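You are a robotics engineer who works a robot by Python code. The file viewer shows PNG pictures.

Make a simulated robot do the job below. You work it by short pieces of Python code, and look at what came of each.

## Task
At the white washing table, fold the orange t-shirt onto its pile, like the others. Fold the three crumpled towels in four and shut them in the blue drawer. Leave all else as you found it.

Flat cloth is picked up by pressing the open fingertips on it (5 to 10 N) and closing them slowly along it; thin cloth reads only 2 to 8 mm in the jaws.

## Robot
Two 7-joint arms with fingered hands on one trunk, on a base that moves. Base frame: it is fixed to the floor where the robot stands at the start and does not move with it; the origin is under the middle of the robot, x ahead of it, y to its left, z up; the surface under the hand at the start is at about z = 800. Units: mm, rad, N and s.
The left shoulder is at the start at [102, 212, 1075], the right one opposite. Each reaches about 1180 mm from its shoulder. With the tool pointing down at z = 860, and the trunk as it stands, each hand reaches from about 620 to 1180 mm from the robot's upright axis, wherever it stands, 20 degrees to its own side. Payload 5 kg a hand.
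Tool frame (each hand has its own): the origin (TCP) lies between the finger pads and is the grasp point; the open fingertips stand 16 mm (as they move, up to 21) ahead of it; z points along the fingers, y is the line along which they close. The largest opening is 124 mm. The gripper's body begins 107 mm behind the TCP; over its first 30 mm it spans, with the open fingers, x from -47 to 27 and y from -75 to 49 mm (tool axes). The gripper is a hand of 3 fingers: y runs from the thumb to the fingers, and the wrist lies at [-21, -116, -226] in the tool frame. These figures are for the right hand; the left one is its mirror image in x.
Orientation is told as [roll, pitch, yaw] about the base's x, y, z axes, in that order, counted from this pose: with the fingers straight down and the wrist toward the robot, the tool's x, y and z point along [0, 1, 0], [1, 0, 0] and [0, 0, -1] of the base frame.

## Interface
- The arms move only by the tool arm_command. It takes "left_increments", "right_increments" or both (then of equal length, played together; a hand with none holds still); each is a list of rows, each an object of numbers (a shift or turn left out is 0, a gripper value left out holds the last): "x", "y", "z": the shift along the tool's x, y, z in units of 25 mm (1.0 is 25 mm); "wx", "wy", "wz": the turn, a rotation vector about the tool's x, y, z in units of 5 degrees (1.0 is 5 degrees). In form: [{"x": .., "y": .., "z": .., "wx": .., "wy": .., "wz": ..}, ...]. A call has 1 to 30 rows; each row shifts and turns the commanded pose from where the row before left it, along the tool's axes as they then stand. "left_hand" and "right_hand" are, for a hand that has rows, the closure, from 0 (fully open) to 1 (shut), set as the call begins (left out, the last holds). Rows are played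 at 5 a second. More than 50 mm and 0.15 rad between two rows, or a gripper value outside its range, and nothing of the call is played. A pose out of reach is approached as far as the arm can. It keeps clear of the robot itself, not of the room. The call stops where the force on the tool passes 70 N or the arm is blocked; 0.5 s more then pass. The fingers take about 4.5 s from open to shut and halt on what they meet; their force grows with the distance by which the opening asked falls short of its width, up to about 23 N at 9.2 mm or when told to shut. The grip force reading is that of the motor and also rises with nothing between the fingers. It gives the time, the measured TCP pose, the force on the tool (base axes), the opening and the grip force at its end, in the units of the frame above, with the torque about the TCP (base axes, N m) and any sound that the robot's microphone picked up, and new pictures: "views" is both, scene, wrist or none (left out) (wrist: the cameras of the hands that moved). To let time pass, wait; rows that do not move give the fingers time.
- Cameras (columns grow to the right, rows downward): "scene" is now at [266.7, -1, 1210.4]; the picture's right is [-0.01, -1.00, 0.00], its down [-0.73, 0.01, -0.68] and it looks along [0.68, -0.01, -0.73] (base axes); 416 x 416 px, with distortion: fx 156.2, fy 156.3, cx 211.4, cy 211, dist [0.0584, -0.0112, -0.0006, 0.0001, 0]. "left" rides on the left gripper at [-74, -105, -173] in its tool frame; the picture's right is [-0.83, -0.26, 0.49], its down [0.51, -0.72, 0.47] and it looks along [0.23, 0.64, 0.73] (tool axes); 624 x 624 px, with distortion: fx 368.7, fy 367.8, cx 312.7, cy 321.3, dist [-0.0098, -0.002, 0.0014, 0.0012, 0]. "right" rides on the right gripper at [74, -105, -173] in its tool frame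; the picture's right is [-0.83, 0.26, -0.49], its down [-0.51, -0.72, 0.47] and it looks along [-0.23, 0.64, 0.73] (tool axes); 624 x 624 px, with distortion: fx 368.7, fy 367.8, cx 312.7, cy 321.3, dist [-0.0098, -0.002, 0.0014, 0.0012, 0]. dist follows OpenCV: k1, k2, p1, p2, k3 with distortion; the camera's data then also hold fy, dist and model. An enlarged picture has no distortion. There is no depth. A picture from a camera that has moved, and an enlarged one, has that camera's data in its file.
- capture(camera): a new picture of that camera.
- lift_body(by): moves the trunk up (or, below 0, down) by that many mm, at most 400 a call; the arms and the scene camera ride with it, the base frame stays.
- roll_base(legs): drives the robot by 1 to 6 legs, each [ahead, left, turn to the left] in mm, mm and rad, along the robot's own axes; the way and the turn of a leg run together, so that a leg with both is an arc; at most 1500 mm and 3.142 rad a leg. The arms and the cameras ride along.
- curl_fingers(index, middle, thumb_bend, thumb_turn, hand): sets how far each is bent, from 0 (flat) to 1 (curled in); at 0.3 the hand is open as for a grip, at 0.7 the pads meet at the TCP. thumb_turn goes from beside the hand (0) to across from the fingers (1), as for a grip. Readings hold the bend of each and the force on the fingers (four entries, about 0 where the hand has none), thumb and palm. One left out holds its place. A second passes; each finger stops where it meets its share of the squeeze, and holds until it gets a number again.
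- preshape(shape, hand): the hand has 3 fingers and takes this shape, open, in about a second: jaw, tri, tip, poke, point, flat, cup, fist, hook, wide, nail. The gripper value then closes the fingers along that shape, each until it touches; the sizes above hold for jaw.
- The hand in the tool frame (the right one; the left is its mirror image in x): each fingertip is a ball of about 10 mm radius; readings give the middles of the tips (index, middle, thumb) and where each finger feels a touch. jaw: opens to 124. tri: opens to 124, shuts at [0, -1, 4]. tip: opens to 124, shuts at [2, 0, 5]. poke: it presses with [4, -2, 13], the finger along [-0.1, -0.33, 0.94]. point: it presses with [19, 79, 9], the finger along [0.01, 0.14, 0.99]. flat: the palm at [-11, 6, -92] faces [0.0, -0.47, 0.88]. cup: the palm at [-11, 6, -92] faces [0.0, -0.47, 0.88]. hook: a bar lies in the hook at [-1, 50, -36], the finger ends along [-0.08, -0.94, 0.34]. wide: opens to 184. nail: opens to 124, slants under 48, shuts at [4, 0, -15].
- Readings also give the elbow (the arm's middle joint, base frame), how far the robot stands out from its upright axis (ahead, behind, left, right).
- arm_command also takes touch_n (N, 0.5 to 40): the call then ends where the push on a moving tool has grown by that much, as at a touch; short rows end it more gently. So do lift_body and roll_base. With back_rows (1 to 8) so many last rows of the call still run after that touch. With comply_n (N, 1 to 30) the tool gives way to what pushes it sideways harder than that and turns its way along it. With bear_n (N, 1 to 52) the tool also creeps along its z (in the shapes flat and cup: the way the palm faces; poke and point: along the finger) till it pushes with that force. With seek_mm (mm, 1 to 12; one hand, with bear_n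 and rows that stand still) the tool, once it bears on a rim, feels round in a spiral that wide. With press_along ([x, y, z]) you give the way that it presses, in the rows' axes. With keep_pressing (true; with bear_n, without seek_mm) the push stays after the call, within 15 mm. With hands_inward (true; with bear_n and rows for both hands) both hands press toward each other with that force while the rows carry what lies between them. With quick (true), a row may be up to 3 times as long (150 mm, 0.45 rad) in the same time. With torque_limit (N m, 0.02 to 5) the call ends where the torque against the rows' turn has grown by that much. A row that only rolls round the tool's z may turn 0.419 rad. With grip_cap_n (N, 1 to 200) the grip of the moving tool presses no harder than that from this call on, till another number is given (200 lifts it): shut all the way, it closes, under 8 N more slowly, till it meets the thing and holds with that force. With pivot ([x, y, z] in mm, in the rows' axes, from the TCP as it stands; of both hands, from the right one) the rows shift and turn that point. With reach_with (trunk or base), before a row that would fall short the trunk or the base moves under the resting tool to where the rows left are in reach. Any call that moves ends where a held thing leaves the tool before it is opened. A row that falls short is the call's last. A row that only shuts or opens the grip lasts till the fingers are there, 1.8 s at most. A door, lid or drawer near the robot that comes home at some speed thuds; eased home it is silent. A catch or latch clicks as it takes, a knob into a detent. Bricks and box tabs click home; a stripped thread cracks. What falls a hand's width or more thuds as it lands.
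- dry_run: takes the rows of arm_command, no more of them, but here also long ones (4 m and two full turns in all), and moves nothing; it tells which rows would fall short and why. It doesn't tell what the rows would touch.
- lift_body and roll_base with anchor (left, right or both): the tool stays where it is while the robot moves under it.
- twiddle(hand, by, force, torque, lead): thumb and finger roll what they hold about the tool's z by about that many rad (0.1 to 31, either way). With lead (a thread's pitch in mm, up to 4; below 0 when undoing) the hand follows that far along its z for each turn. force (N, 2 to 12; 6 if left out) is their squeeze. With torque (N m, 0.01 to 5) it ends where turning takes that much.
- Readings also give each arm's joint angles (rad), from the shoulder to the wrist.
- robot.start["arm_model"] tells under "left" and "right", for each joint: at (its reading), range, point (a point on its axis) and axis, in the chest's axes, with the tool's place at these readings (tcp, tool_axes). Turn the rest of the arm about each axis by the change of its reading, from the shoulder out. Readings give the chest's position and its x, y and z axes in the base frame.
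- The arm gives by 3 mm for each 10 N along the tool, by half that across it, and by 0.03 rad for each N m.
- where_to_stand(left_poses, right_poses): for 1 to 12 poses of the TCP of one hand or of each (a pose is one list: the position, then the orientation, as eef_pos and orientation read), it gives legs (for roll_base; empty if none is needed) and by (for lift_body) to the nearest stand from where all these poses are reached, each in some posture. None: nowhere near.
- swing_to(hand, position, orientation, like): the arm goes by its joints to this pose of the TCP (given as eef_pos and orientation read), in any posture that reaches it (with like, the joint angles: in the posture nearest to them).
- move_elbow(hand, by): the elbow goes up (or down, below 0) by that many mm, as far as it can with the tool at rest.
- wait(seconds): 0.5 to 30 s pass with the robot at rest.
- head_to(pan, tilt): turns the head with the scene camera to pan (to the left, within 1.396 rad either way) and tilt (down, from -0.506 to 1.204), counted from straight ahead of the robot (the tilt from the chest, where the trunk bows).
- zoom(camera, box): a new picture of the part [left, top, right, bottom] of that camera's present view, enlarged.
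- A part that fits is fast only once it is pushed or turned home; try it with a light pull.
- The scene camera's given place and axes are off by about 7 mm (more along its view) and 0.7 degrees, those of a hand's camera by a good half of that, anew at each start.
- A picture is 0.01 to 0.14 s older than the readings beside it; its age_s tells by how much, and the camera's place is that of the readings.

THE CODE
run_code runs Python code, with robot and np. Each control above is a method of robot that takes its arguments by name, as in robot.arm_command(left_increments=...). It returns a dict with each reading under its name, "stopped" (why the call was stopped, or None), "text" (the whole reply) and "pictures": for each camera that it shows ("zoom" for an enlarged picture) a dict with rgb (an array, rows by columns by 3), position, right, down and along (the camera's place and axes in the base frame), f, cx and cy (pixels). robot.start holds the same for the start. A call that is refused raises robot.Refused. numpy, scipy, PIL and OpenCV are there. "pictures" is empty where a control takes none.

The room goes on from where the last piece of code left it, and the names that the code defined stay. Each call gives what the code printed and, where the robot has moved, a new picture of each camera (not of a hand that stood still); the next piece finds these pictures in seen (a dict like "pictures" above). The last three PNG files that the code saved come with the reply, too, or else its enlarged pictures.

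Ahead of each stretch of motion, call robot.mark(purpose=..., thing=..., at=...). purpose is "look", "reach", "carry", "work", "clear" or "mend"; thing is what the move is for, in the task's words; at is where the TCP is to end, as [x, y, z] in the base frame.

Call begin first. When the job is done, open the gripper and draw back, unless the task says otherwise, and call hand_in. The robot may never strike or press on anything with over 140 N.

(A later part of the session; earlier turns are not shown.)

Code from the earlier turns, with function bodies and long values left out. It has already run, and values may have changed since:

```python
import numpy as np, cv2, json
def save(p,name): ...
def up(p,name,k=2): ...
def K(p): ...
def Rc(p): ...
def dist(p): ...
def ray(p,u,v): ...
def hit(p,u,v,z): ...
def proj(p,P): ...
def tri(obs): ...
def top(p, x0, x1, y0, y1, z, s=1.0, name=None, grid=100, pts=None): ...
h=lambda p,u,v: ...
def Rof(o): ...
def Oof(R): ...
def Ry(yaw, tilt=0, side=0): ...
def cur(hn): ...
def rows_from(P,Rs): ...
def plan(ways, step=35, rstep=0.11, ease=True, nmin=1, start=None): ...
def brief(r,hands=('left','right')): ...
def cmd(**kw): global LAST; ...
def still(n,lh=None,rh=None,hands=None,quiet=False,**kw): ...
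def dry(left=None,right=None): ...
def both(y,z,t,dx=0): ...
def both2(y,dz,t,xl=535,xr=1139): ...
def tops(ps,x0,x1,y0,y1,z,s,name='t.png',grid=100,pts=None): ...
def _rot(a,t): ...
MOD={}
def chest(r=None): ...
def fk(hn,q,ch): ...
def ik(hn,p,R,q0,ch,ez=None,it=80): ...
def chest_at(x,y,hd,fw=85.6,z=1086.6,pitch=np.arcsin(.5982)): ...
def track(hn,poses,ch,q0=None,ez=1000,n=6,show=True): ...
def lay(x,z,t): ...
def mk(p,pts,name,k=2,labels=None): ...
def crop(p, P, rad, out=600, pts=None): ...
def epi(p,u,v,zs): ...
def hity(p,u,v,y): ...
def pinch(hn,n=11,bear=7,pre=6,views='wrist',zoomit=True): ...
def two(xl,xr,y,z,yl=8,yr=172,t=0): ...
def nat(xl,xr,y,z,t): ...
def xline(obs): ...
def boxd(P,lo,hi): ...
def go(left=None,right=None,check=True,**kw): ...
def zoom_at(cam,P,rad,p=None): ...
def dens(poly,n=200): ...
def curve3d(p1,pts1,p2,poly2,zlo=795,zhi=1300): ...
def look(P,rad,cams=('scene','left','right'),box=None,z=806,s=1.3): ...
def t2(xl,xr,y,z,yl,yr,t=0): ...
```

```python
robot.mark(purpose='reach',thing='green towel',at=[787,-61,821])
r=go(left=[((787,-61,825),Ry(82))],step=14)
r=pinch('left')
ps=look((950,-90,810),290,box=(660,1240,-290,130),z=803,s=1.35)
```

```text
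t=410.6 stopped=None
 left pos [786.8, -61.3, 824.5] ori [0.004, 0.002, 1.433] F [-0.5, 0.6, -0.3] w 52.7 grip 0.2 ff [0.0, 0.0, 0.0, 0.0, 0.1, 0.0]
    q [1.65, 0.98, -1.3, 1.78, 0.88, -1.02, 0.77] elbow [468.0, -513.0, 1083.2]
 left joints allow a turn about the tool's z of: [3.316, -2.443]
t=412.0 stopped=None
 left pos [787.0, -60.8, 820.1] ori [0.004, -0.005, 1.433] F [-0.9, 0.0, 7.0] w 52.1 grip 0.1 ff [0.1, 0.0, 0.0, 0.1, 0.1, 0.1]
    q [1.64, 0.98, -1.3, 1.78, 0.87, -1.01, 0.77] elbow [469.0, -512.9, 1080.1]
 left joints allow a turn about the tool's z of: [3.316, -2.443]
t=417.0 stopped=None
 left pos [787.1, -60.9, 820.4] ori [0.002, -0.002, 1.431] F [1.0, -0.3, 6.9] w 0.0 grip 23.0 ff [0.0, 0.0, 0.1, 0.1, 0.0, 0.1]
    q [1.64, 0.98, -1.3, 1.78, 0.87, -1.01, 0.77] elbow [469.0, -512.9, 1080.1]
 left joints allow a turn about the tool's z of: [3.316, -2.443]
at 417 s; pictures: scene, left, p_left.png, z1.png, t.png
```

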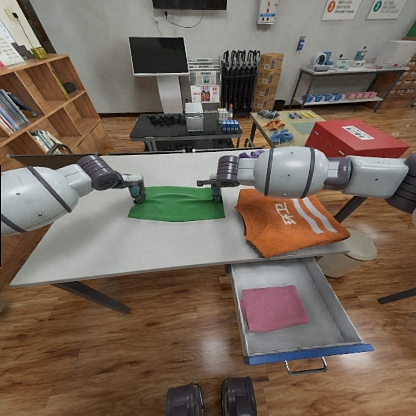

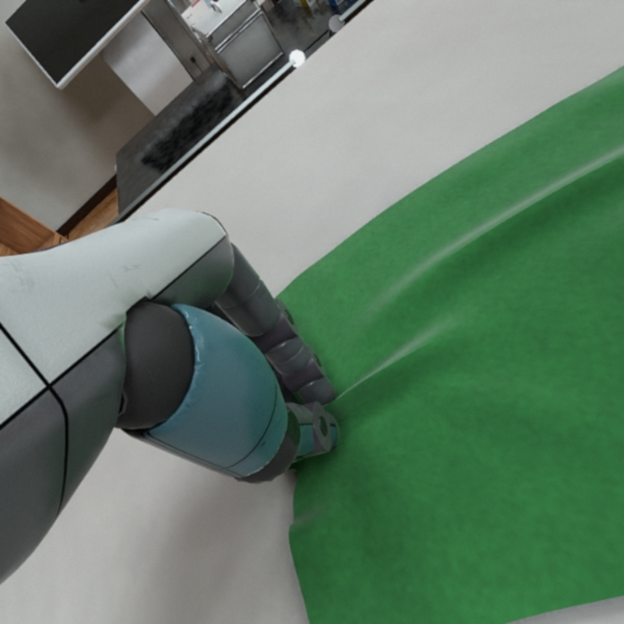

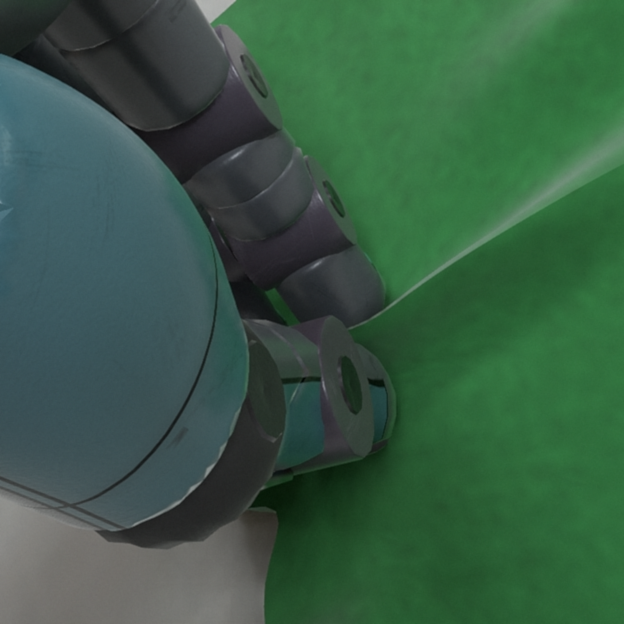

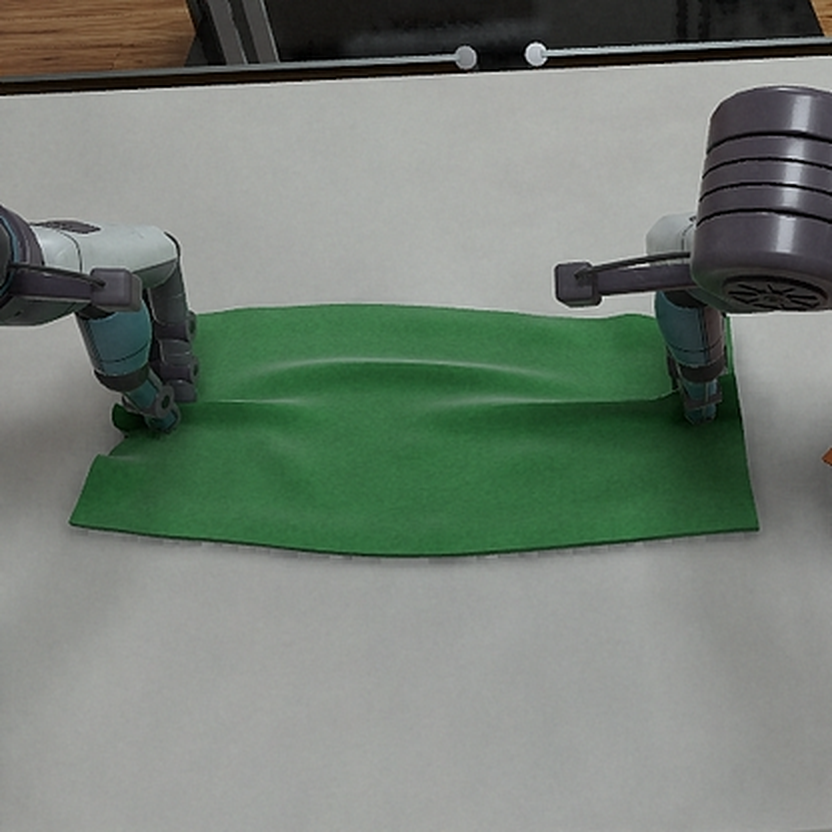

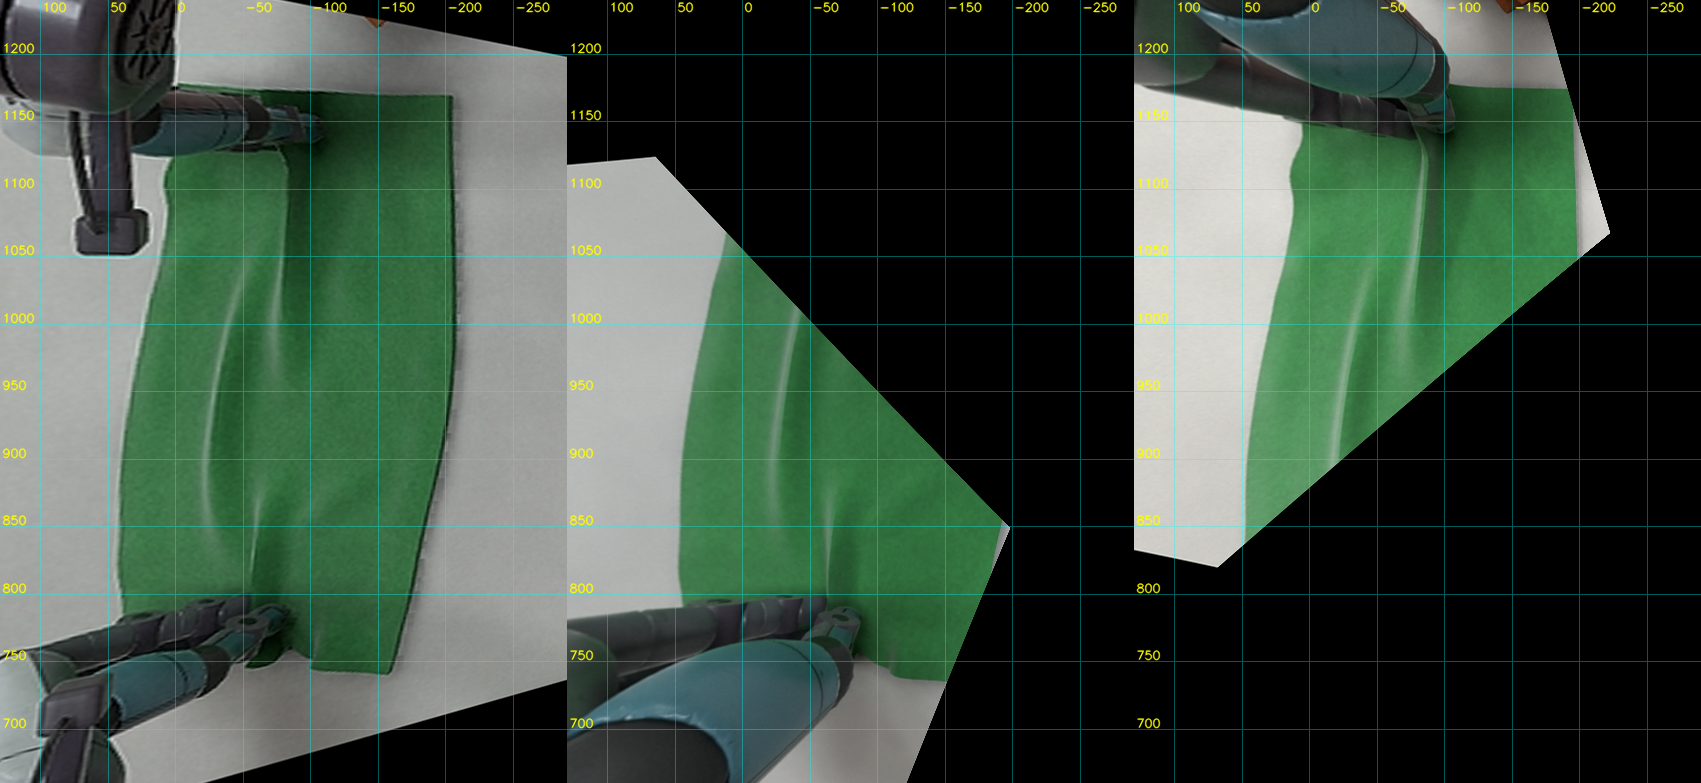

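```python
path=[((985,-300,1040),Ry(180)),((1050,-522,1000),Ry(180)),((1130,-532,920),Ry(180,10)),((1235,-532,832),Ry(180,18)),((1310,-532,772),Ry(180,21)),((1372,-532,718),Ry(180,21)),((1402,-532,692),Ry(180,21))]
print(robot.where_to_stand(right_poses=[list(p)+list(Oof(R)) for p,R in path])['text'])
```

```text
legs: [[-75.0, 0.0, 0.0]]
by: 0.0
at 417 s; pictures: scene
```

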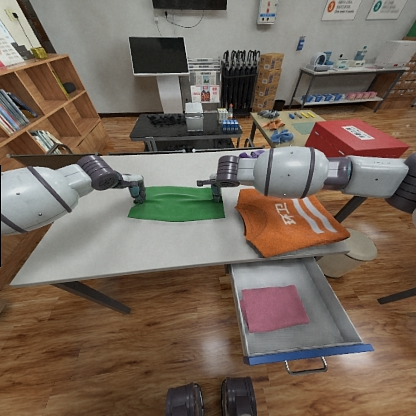

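```python
ch=chest()
print(MOD['right']['rng'].round(2).tolist())
for dy in (0,-90,-200):
    c2=(ch[0]+np.array([0,dy,0]),ch[1]); print(dy)
    track('right',[((900,-300,830),Ry(180))]+path,c2,q0=[1.94,0.72,-1.6,1.73,1.8,-0.91,-0.64],ez=1140)
```

```text
[[-1.15, 2.97], [-0.4, 2.57], [-2.57, 2.57], [0.03, 2.51], [-2.86, 2.86], [-2.01, 2.01], [-3.0, 3.0]]
0
  right [ 900 -300  830] err 0/0 [ 1.97  0.45 -1.75  1.93  1.43 -0.75 -0.09] elb [1446. -340. 1140.] wr [1016. -279. 1055.]
  right [ 985 -300 1040] err 0/0 [ 1.91  0.61 -1.22  2.06  1.65 -1.22 -0.14] elb [1515. -374. 1140.] wr [1101. -279. 1265.]
  right [1050 -522 1000] err 71/71 [ 1.9   0.76 -1.29  2.48  1.63 -1.15  0.11] elb [1576. -417. 1141.] wr [1142. -439. 1229.]
  right [1130 -532  920] err 91/94 [ 1.79  1.2  -1.55  2.48  1.8  -0.76 -0.54] elb [1702. -581. 1140.] wr [1288. -430. 1100.]
  right [1235 -532  832] err 6/82 [ 0.06  1.47 -0.11  2.48  1.95 -0.65 -1.16] elb [1746. -771. 1141.] wr [1417. -506. 1008.]
  right [1310 -532  772] err 0/0 [-0.53  1.41  0.38  2.31  2.21 -0.73 -1.6 ] elb [1745. -821. 1140.] wr [1499. -511.  941.]
  right [1372 -532  718] err 0/0 [-0.57  1.41  0.34  2.14  2.34 -0.8  -1.85] elb [1745. -825. 1140.] wr [1561. -511.  887.]
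  right [1402 -532  692] err 0/0 [-0.53  1.42  0.26  2.05  2.41 -0.83 -1.97] elb [1745. -818. 1140.] wr [1591. -511.  861.]
-90
  right [ 900 -300  830] err 0/0 [ 1.97  0.41 -1.72  1.7   1.65 -0.77 -0.36] elb [1426. -422. 1140.] wr [1016. -279. 1055.]
  right [ 985 -300 1040] err 0/0 [ 1.92  0.55 -1.21  1.82  1.7  -1.25 -0.33] elb [1490. -450. 1140.] wr [1101. -279. 1265.]
  right [1050 -522 1000] err 0/0 [ 1.89  0.83 -1.28  2.44  1.57 -1.12  0.02] elb [1600. -528. 1140.] wr [1166. -501. 1225.]
  right [1130 -532  920] err 0/0 [ 1.79  1.18 -1.48  2.48  1.64 -0.77 -0.4 ] elb [1699. -664. 1140.] wr [1283. -511. 1122.]
  right [1235 -532  832] err 0/0 [ 1.41  1.42 -1.36  2.32  2.07 -0.66 -1.18] elb [1738. -784. 1140.] wr [1415. -511. 1011.]
  right [1310 -532  772] err 0/0 [ 0.97  1.48 -1.05  2.15  2.34 -0.73 -1.61] elb [1744. -821. 1140.] wr [1499. -511.  941.]
  right [1372 -532  718] err 0/0 [ 0.97  1.48 -1.14  2.    2.48 -0.79 -1.86] elb [1744. -825. 1140.] wr [1561. -511.  887.]
  right [1402 -532  692] err 0/0 [ 1.12  1.48 -1.34  1.91  2.55 -0.83 -1.98] elb [1744. -819. 1140.] wr [1591. -511.  861.]
-200
  right [ 900 -300  830] err 0/0 [ 1.97  0.3  -1.7   1.36  1.89 -0.84 -0.69] elb [1379. -518. 1140.] wr [1016. -279. 1055.]
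  right [ 985 -300 1040] err 0/0 [ 1.93  0.43 -1.18  1.49  1.73 -1.32 -0.56] elb [1438. -537. 1140.] wr [1101. -279. 1265.]
  right [1050 -522 1000] err 0/0 [ 1.9   0.78 -1.29  2.17  1.67 -1.14 -0.22] elb [1583. -623. 1140.] wr [1166. -501. 1225.]
  right [1130 -532  920] err 0/0 [ 1.85  1.06 -1.48  2.21  1.83 -0.82 -0.6 ] elb [1671. -724. 1140.] wr [1283. -511. 1122.]
  right [1235 -532  832] err 0/0 [ 1.76  1.26 -1.63  2.08  2.24 -0.71 -1.26] elb [1714. -810. 1140.] wr [1415. -511. 1011.]
  right [1310 -532  772] err 0/0 [ 1.73  1.31 -1.74  1.93  2.49 -0.77 -1.66] elb [1724. -836. 1140.] wr [1499. -511.  941.]
  right [1372 -532  718] err 0/0 [ 1.76  1.31 -1.88  1.78  2.64 -0.84 -1.9 ] elb [1724. -836. 1140.] wr [1561. -511.  887.]
  right [1402 -532  692] err 0/0 [ 1.8   1.29 -1.97  1.69  2.72 -0.87 -2.01] elb [1721. -829. 1140.] wr [1591. -511.  861.]
at 417 s; pictures: none, as the robot has not moved
```

```python
xl,xr,y0=640,1005,-250
L=[((xl,y0+20,965),Ry(90,12)),((xl,y0+20,937),Ry(90,20)),((xl,y0-37,885),Ry(90,26)),((xl,y0-90,843),Ry(90,26)),((xl,y0-112,833),Ry(90,25))]
R_=[((xr,y0+20,960),Ry(90,12)),((xr,y0+20,932),Ry(90,20)),((xr,y0-37,880),Ry(90,26)),((xr,y0-90,838),Ry(90,26)),((xr,y0-112,828),Ry(90,25))]
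L0=[((783,-64,880),Ry(85)),((755,-95,960),Ry(88))]; R0=[((1143,-90,876),Ry(90)),((1119,-108,955),Ry(90))]
dry(left=L0+L,right=R0+R_)
track('left',L0+L,chest(),ez=1080); track('right',R0+R_,chest(),ez=1110);
```

```text
Traceback (most recent call last):
  File "code110", line 5, in <module>
    dry(left=L0+L,right=R0+R_)
    ~~~^^^^^^^^^^^^^^^^^^^^^^^
  File "code12", line 82, in dry
    p,R=cur(hn);P=[p];Rs=[R]
        ~~~^^^^
  File "code12", line 10, in cur
    def cur(hn): return np.array(LAST[hn+'_eef_pos'],float),Rof(LAST[hn+'_orientation'])
                                                            ~~~^^^^^^^^^^^^^^^^^^^^^^^^^
  File "code12", line 5, in Rof
    def Rof(o): return Rot.from_euler('xyz',o).as_matrix()@R0
                       ~~~~~~~~~~~~~~~~~~~~~~~~~~~~~~~~~~~^~~
ValueError: setting an array element with a sequence. The requested array has an inhomogeneous shape after 3 dimensions. The detected shape was (2, 2, 3) + inhomogeneous part.
at 417 s; pictures: none, as the robot has not moved
```

```python
RA=R0; R0=np.array([[0,1,0],[1,0,0],[0,0,-1]],float).T
LA=L0; LB=L; RB=R_
print(np.round(cur('right')[1],2), np.round(Ry(92),2))
dry(left=LA+LB,right=RA+RB)
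track('left',LA+LB,chest(),ez=1080); track('right',RA+RB,chest(),ez=1110);
```

```text
[[-1.   -0.03  0.  ]
 [-0.03  1.   -0.  ]
 [-0.   -0.   -1.  ]] [[-1.   -0.03  0.  ]
 [-0.03  1.    0.  ]
 [ 0.    0.   -1.  ]]
every row is in reach
left fingertips at the last pose, as now bent (base frame): [[645.0, -353.0, 829.0], [624.0, -356.0, 827.0], [639.0, -371.0, 821.0]]
right fingertips at the last pose, as now bent (base frame): [[1001.0, -354.0, 827.0], [1020.0, -356.0, 827.0], [1007.0, -373.0, 819.0]]
  left [783 -64 880] err 0/0 [ 1.62  0.98 -1.15  1.82  0.89 -1.16  0.76] elb [ 467. -516. 1080.] wr [ 752. -177. 1106.]
  left [755 -95 960] err 0/0 [ 1.55  1.03 -0.92  1.93  0.94 -1.35  0.74] elb [ 452. -539. 1080.] wr [ 730. -210. 1186.]
  left [ 640 -230  965] err 0/0 [ 0.45  1.31  0.12  2.27  0.86 -1.09  0.73] elb [ 384. -757. 1080.] wr [ 619. -390. 1162.]
  left [ 640 -230  937] err 0/0 [ 0.18  1.31  0.24  2.3   0.62 -0.9   0.86] elb [ 383. -790. 1080.] wr [ 619. -416. 1109.]
  left [ 640 -287  885] err 0/0 [-0.3   1.23  0.49  2.39  0.25 -0.72  1.08] elb [ 391. -867. 1080.] wr [ 619. -490. 1037.]
  left [ 640 -340  843] err 0/0 [-0.49  1.15  0.54  2.43  0.06 -0.64  1.16] elb [ 404. -921. 1080.] wr [ 619. -543.  995.]
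  left [ 640 -362  833] err 0/0 [-0.55  1.1   0.56  2.45  0.05 -0.62  1.14] elb [ 412. -943. 1080.] wr [ 619. -562.  988.]
  right [1143  -90  876] err 0/0 [ 1.84  0.72 -1.47  1.9   0.76 -1.33  1.25] elb [1558. -409. 1110.] wr [1164. -206. 1101.]
  right [1119 -108  955] err 0/0 [ 1.84  0.68 -1.3   1.96  0.82 -1.52  1.21] elb [1542. -397. 1110.] wr [1140. -224. 1180.]
  right [1005 -230  960] err 0/0 [ 1.88  0.49 -1.47  2.25  0.56 -1.77  1.59] elb [1465. -353. 1110.] wr [1026. -390. 1156.]
  right [1005 -230  932] err 0/0 [ 1.89  0.49 -1.62  2.28  0.35 -1.76  1.69] elb [1465. -353. 1110.] wr [1026. -416. 1104.]
  right [1005 -287  880] err 0/0 [ 1.91  0.43 -1.88  2.36  0.16 -1.87  1.91] elb [1436. -341. 1110.] wr [1026. -490. 1032.]
  right [1005 -340  838] err 0/0 [ 1.93  0.33 -2.06  2.4   0.14 -1.97  2.09] elb [1394. -327. 1110.] wr [1026. -543.  990.]
  right [1005 -362  828] err 1/1 [ 2.02  0.24 -2.17  2.42  0.23 -1.98  2.26] elb [1355. -313. 1146.] wr [1027. -562.  983.]
at 417 s; pictures: scene
```

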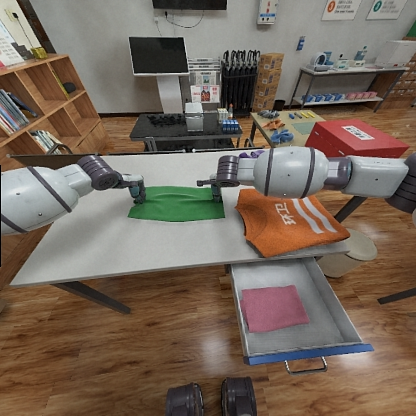

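```python
xl,xr,y0=640,1005,-358
def lay(x,dz):
    return [((x,y0-16,960+dz),Ry(90,-12)),((x,y0-16,932+dz),Ry(90,-17)),((x,y0+41,880+dz),Ry(90,-22)),((x,y0+94,839+dz),Ry(90,-22)),((x,y0+116,829+dz),Ry(90,-21))]
LB=lay(xl,5); RB=lay(xr,0)
LA=[((783,-64,880),Ry(85)),((755,-115,965),Ry(88))]; RA=[((1143,-90,876),Ry(90)),((1119,-128,960),Ry(90))]
dry(left=LA+LB,right=RA+RB)
track('left',LA+LB,chest(),ez=1080); track('right',RA+RB,chest(),ez=1110);
```

```text
every row is in reach
left fingertips at the last pose, as now bent (base frame): [[645.0, -237.0, 823.0], [624.0, -240.0, 824.0], [639.0, -255.0, 831.0]]
right fingertips at the last pose, as now bent (base frame): [[1001.0, -237.0, 822.0], [1020.0, -239.0, 824.0], [1007.0, -257.0, 830.0]]
  left [783 -64 880] err 0/0 [ 1.62  0.98 -1.15  1.82  0.89 -1.16  0.76] elb [ 467. -516. 1080.] wr [ 752. -177. 1106.]
  left [ 755 -115  965] err 0/0 [ 1.53  1.05 -0.89  1.98  0.94 -1.36  0.76] elb [ 445. -551. 1080.] wr [ 730. -230. 1191.]
  left [ 640 -374  965] err 0/0 [ 0.19  1.29  0.51  2.38  1.23 -1.53  0.64] elb [ 383. -793. 1080.] wr [ 619. -440. 1210.]
  left [ 640 -374  937] err 0/0 [ 0.29  1.3   0.35  2.33  1.23 -1.55  0.64] elb [ 383. -779. 1080.] wr [ 619. -419. 1187.]
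  left [ 640 -317  885] err 0/0 [ 0.8   1.3  -0.27  2.15  1.21 -1.51  0.63] elb [ 388. -714. 1080.] wr [ 619. -340. 1137.]
  left [ 640 -264  844] err 0/0 [ 1.1   1.27 -0.66  2.01  1.17 -1.41  0.61] elb [ 397. -670. 1080.] wr [ 619. -287. 1096.]
  left [ 640 -242  834] err 0/0 [ 1.19  1.25 -0.76  1.96  1.16 -1.37  0.6 ] elb [ 401. -655. 1080.] wr [ 619. -269. 1086.]
  right [1143  -90  876] err 0/0 [ 1.84  0.72 -1.47  1.9   0.76 -1.33  1.25] elb [1558. -409. 1110.] wr [1164. -206. 1101.]
  right [1119 -128  960] err 0/0 [ 1.83  0.69 -1.29  2.01  0.82 -1.55  1.23] elb [1548. -401. 1110.] wr [1140. -244. 1185.]
  right [1005 -374  960] err 0/0 [ 1.87  0.46 -1.36  2.36  1.07 -1.9   1.75] elb [1449. -346. 1110.] wr [1026. -440. 1204.]
  right [1005 -374  932] err 0/0 [ 1.87  0.48 -1.41  2.31  1.11 -1.81  1.74] elb [1458. -350. 1110.] wr [1026. -419. 1181.]
  right [1005 -317  880] err 0/0 [ 1.88  0.5  -1.51  2.13  1.13 -1.65  1.6 ] elb [1468. -354. 1110.] wr [1026. -340. 1132.]
  right [1005 -264  839] err 0/0 [ 1.88  0.49 -1.58  1.99  1.1  -1.53  1.51] elb [1464. -352. 1110.] wr [1026. -287. 1091.]
  right [1005 -242  829] err 0/0 [ 1.89  0.48 -1.6   1.94  1.08 -1.49  1.48] elb [1461. -351. 1110.] wr [1026. -269. 1081.]
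at 417 s; pictures: scene
```

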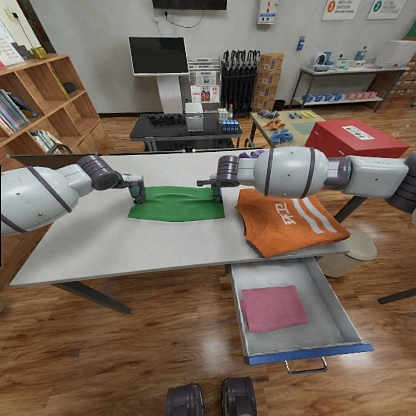

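```python
y0=-350
LB=lay(xl,5); RB=lay(xr,0)
robot.mark(purpose='work',thing='green towel',at=[xr,y0-16,960])
r=go(left=LA+LB[:1],right=RA+RB[:1],step=28,views='both')
zs=zoom_at('scene',(822,-366,890),290); up(zs,'a.png',2)
```

```text
t=421.2 stopped=None
 left pos [641.0, -366.4, 961.4] ori [-0.002, 0.213, 1.571] F [0.1, 0.2, -0.4] w 0.0 grip 23.6 ff [0.0, 0.0, 0.0, 0.0, 0.0, 0.0]
    q [1.7, 1.68, -1.18, 2.36, 1.31, -1.21, 0.74] elbow [367.9, -797.0, 1220.0]
 right pos [1005.4, -365.8, 960.4] ori [0.007, 0.211, 1.572] F [-1.1, -0.5, -0.7] w 0.0 grip 23.2 ff [0.0, 0.0, 0.0, 0.0, 0.0, 0.0]
    q [2.07, 0.49, -1.53, 2.34, 1.15, -1.72, 1.82] elbow [1461.8, -341.0, 1190.1]
 left joints allow a turn about the tool's z of: [3.665, -1.047] | right joints allow a turn about the tool's z of: [2.094, -4.712]
at 422 s; pictures: scene, right, left, a.png
```

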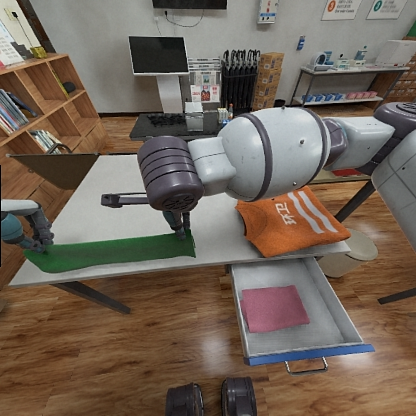

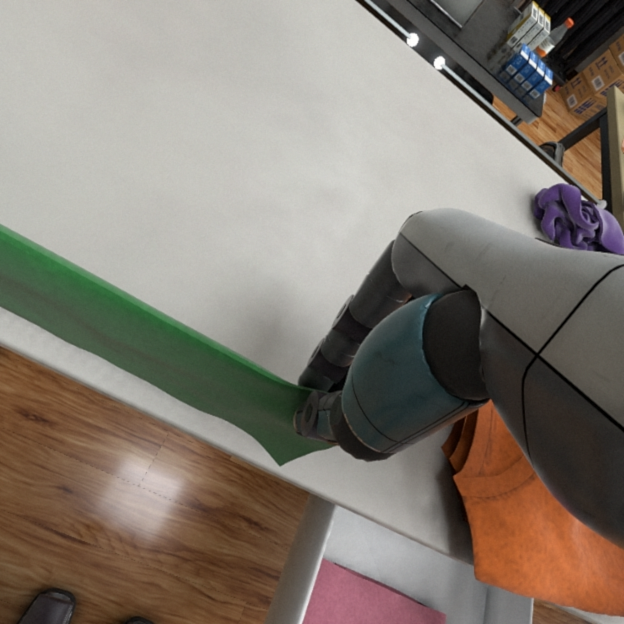

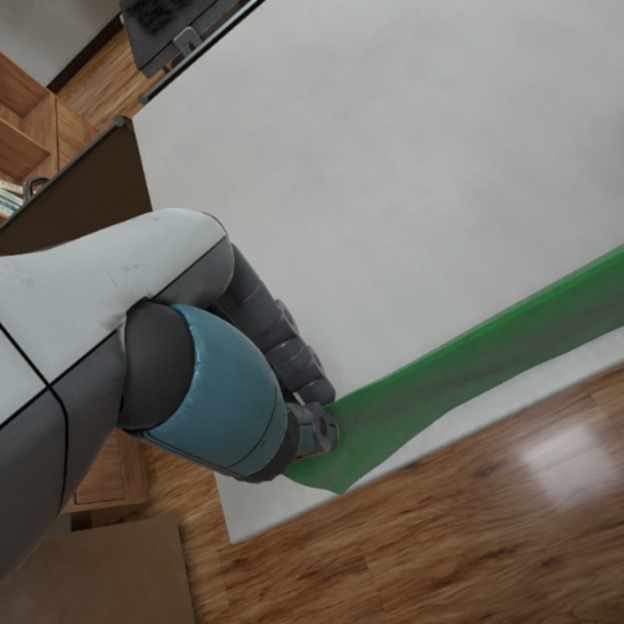

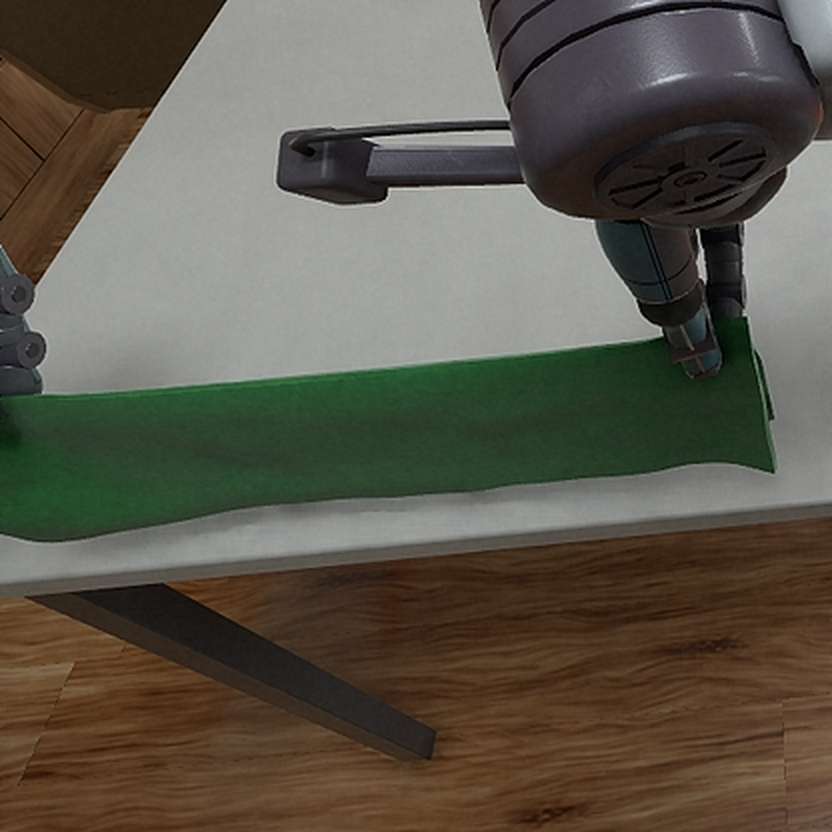

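```python
robot.mark(purpose='work',thing='green towel',at=[xr,y0+116,829])
def lay2(x,dz):
    return [((x,y0-8,934+dz),Ry(90,-17)),((x,y0+44,882+dz),Ry(90,-22)),((x,y0+96,839+dz),Ry(90,-22)),((x,y0+116,829+dz),Ry(90,-21))]
r=go(left=lay2(xl,5),right=lay2(xr,0),step=18,views='both')
ps=look((822,-300,810),270,box=(560,1090,-420,-170),z=806,s=1.5)
```

```text
t=425.4 stopped=None
 left pos [639.0, -233.2, 834.3] ori [0.002, 0.368, 1.573] F [0.3, -0.7, 0.4] w 0.0 grip 23.3 ff [0.1, 0.0, 0.1, 0.0, 0.0, 0.0]
    q [1.63, 1.31, -1.28, 1.94, 1.23, -1.24, 0.65] elbow [394.2, -638.1, 1140.2]
 right pos [1005.8, -234.1, 829.2] ori [-0.011, 0.368, 1.572] F [-1.9, -1.1, -0.8] w 0.0 grip 23.1 ff [0.0, 0.0, 0.0, 0.1, 0.0, 0.1]
    q [1.91, 0.48, -1.62, 1.92, 1.09, -1.48, 1.47] elbow [1458.0, -346.9, 1120.0]
 left joints allow a turn about the tool's z of: [3.316, -2.618] | right joints allow a turn about the tool's z of: [2.269, -4.014]
at 425 s; pictures: scene, right, left, z1.png, t.png
```

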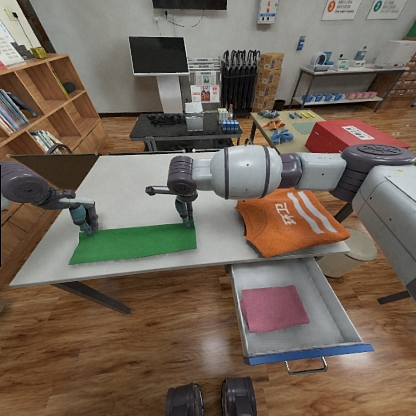

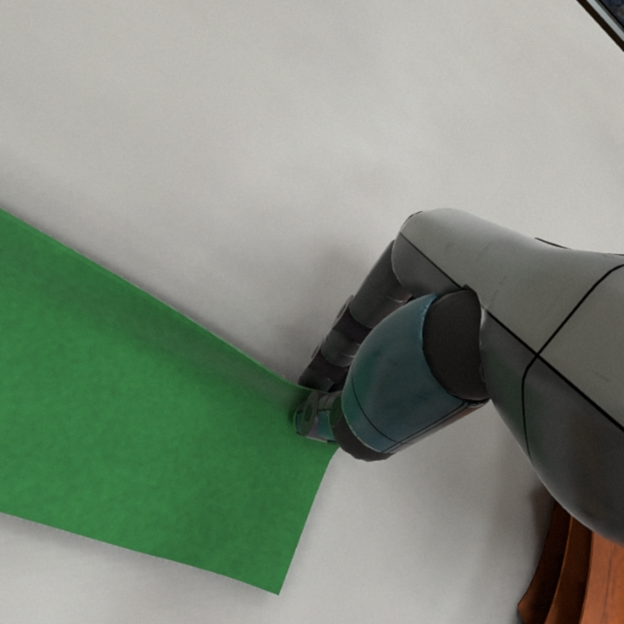

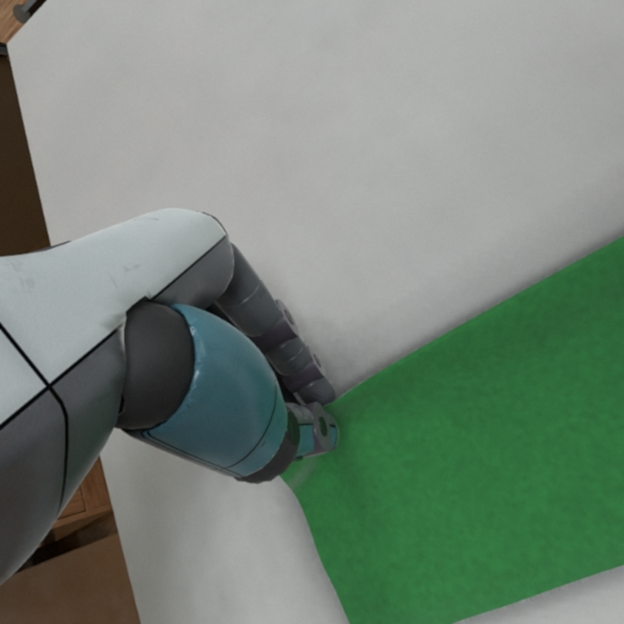

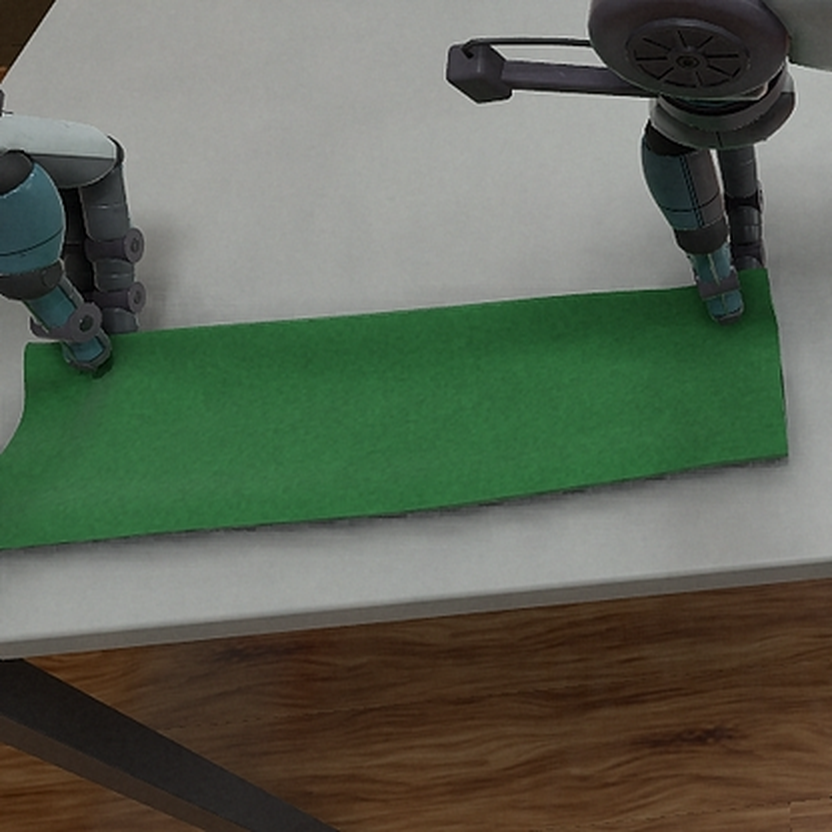

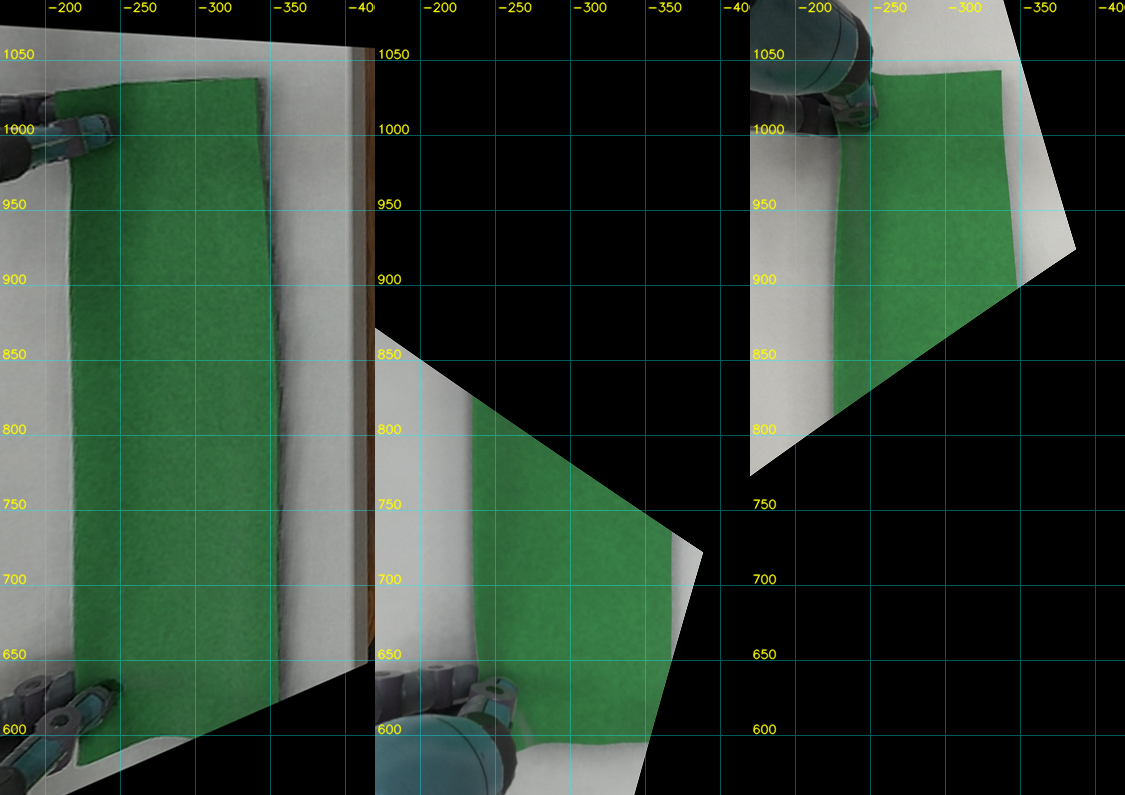

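```python
robot.mark(purpose='clear',thing='green towel',at=[1010,-195,900])
r=go(left=[((640,-232,841),Ry(90,-21))],right=[((1005,-232,836),Ry(90,-21))],lh=0.58,rh=0.58,nmin=5,quiet=True)
r=go(left=[((640,-212,868),Ry(90,-18)),((670,-170,930),Ry(80,-5))],right=[((1005,-212,863),Ry(90,-18)),((1060,-150,940),Ry(85,-5))],step=25,views='both')
zs=zoom_at('scene',(822,-290,810),290); up(zs,'a.png',2)
zs=zoom_at('scene',(1420,225,830),170); up(zs,'b.png',2)
zr=zoom_at('right',(1420,225,830),170); up(zr,'c.png',2)
```

```text
t=428.9 stopped=None
 left pos [669.3, -169.6, 929.9] ori [0.0, 0.087, 1.4] F [-1.0, 0.1, -0.1] w 51.4 grip 0.2 ff [0.0, 0.0, 0.0, 0.0, 0.0, 0.0]
    q [1.69, 1.31, -1.19, 1.98, 1.2, -1.12, 0.54] elbow [394.1, -634.1, 1152.2]
 right pos [1060.0, -149.9, 939.7] ori [0.005, 0.091, 1.48] F [-0.1, -0.5, -0.4] w 50.6 grip 0.1 ff [0.0, 0.0, 0.0, 0.0, 0.0, 0.0]
    q [2.05, 0.58, -1.57, 1.97, 0.97, -1.51, 1.5] elbow [1501.8, -362.0, 1181.0]
 left joints allow a turn about the tool's z of: [3.316, -2.443] | right joints allow a turn about the tool's z of: [1.745, -4.189]
at 429 s; pictures: scene, right, left, a.png, b.png, c.png
```

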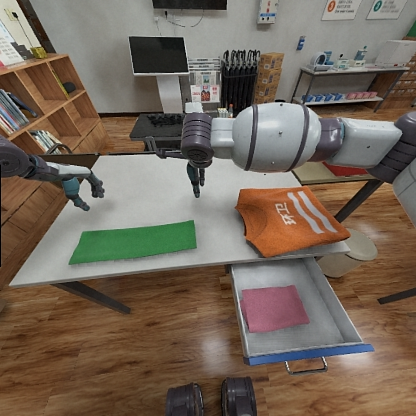

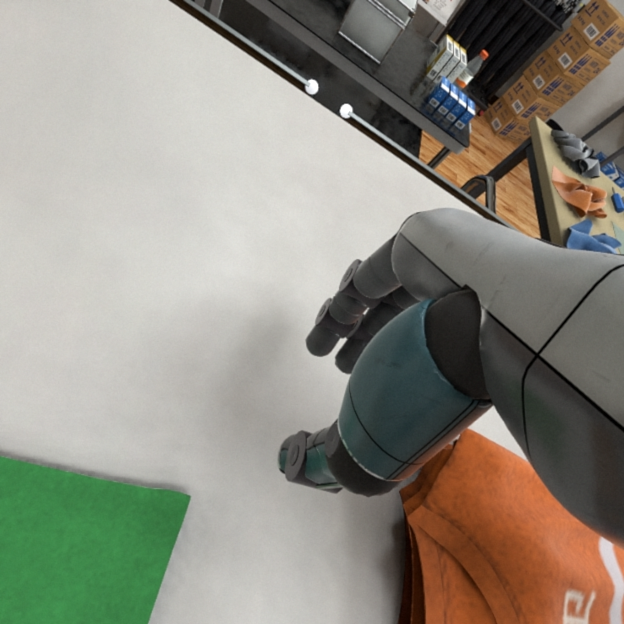

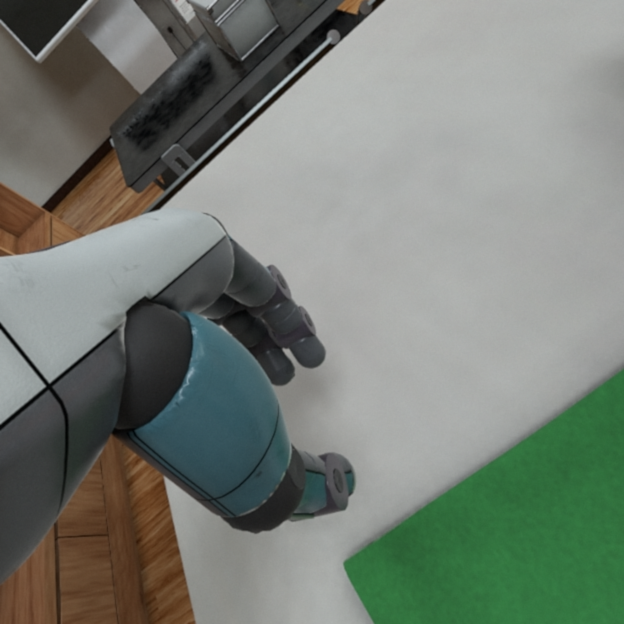

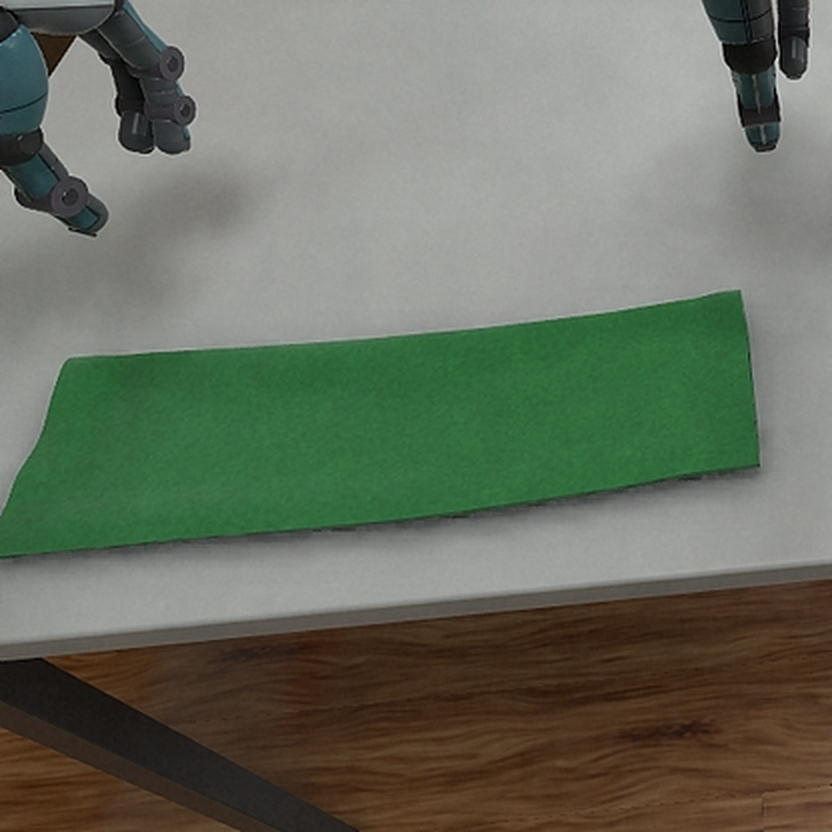

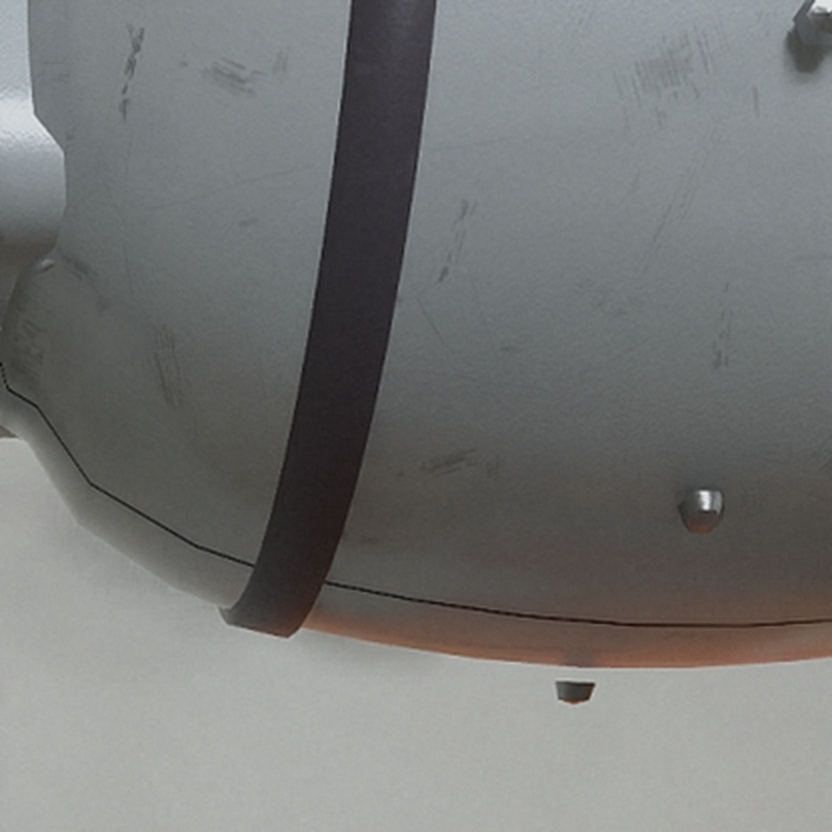

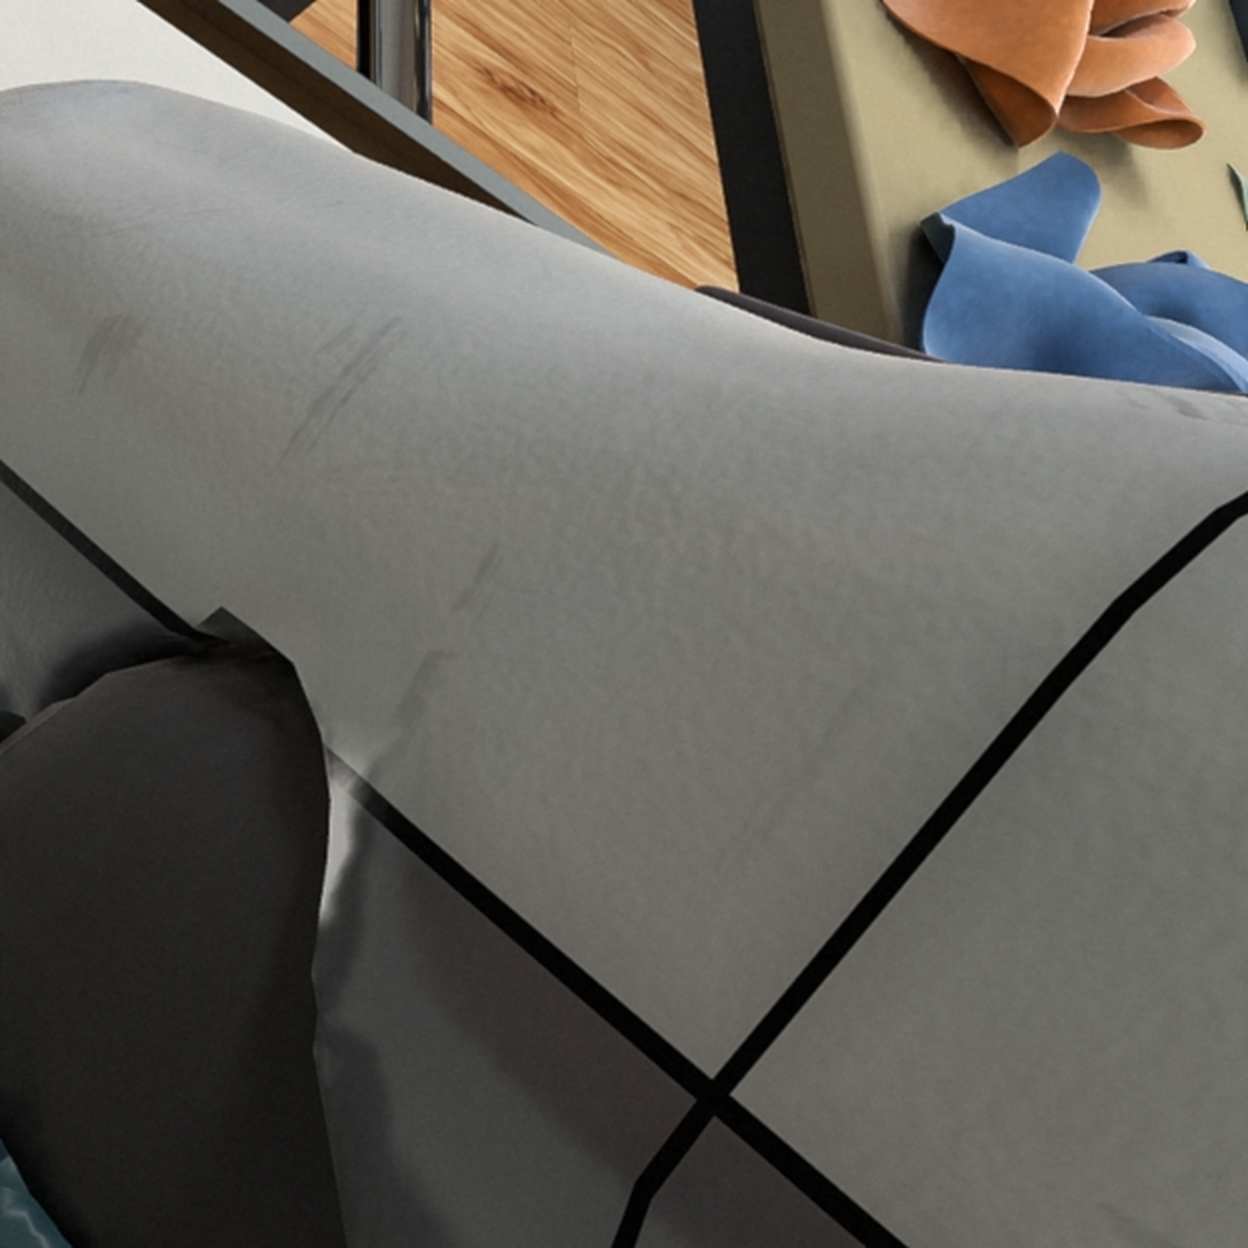

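```python
def campose(hn,p,R):
    sx=1 if hn=='right' else -1
    c=np.array(p)+R@np.array([74*sx,-105,-173.]); 
    ri=R@np.array([-0.83,0.26*sx,-0.49*sx]); do=R@np.array([-0.51*sx,-0.72,0.47]); al=R@np.array([-0.23*sx,0.64,0.73])
    return c,ri,do,al
def uv(hn,p,R,P):
    c,ri,do,al=campose(hn,p,R); d=np.array(P,float)-c
    return np.round([312.7+368.7*d@ri/(d@al),321.3+367.8*d@do/(d@al)]),round(np.linalg.norm(d))
PP=[(1330,170,800),(1330,280,860),(1510,170,800),(1510,280,860),(1420,225,835)]
for p,R in [((1400,60,960),Ry(80,10)),((1430,110,970),Ry(75,5)),((1380,60,940),Ry(60,10)),((1420,120,1000),Ry(70,0)),((1450,120,950),Ry(80,10))]:
    print(p,[uv('right',p,R,P) for P in PP]); track('right',[(p,R)],chest(),ez=1150)
for p,R in [((800,-20,950),Ry(0)),((850,0,950),Ry(-10)),((850,0,950),Ry(10))]:
    print(p,[uv('left',p,R,P) for P in PP]); track('left',[(p,R)],chest(),ez=1100)
```

```text
(1400, 60, 960) [(array([172., 354.]), 388), (array([218., 247.]), 423), (array([326., 411.]), 438), (array([352., 313.]), 470), (array([276., 329.]), 413)]
  right [1400   60  960] err 0/0 [ 1.91  0.93 -1.39  1.58  0.81 -1.08  0.98] elb [1631. -469. 1150.] wr [1394.  -95. 1162.]
(1430, 110, 970) [(array([119., 384.]), 368), (array([166., 254.]), 382), (array([299., 426.]), 411), (array([326., 316.]), 423), (array([238., 343.]), 377)]
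  right [1430  110  970] err 0/0 [ 1.93  0.81 -1.33  1.33  0.9  -1.14  0.85] elb [1593. -430. 1150.] wr [1416.  -26. 1185.]
(1380, 60, 940) [(array([155., 357.]), 357), (array([168., 225.]), 387), (array([317., 368.]), 435), (array([319., 266.]), 459), (array([252., 301.]), 393)]
  right [1380   60  940] err 0/0 [ 1.94  0.82 -1.47  1.57  0.67 -1.35  1.37] elb [1595. -432. 1150.] wr [1322.  -83. 1142.]
(1420, 120, 1000) [(array([126., 400.]), 393), (array([159., 272.]), 391), (array([297., 422.]), 439), (array([319., 316.]), 437), (array([235., 351.]), 396)]
  right [1420  120 1000] err 0/0 [ 1.93  0.72 -1.21  1.22  0.9  -1.31  0.82] elb [1560. -402. 1150.] wr [1400.    4. 1225.]
(1450, 120, 950) [(array([ 92., 383.]), 347), (array([157., 251.]), 370), (array([289., 444.]), 380), (array([323., 328.]), 401), (array([227., 348.]), 355)]
  right [1450  120  950] err 0/0 [ 1.93  0.86 -1.4   1.33  0.89 -0.95  0.82] elb [1609. -446. 1150.] wr [1444.  -35. 1152.]
(800, -20, 950) [(array([194., 232.]), 760), (array([126., 245.]), 782), (array([190., 186.]), 916), (array([131., 196.]), 934), (array([159., 211.]), 843)]
  left [800 -20 950] err 0/0 [ 1.78  0.72 -1.04  1.2   1.82 -1.51 -1.15] elb [ 555. -416. 1100.] wr [6.840e+02 1.000e+00 1.176e+03]
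(850, 0, 950) [(array([171., 278.]), 714), (array([ 97., 300.]), 733), (array([159., 232.]), 870), (array([ 97., 249.]), 885), (array([129., 261.]), 795)]
  left [850   0 950] err 0/0 [ 1.81  0.57 -1.02  1.06  1.8  -1.62 -1.29] elb [ 612. -376. 1100.] wr [ 740.   41. 1176.]
(850, 0, 950) [(array([240., 207.]), 706), (array([169., 214.]), 730), (array([240., 154.]), 858), (array([179., 159.]), 878), (array([206., 180.]), 787)]
  left [850   0 950] err 0/0 [ 1.79  0.68 -1.07  1.23  1.76 -1.38 -0.94] elb [ 570. -404. 1100.] wr [7.320e+02 1.000e+00 1.176e+03]
at 429 s; pictures: none, as the robot has not moved
```

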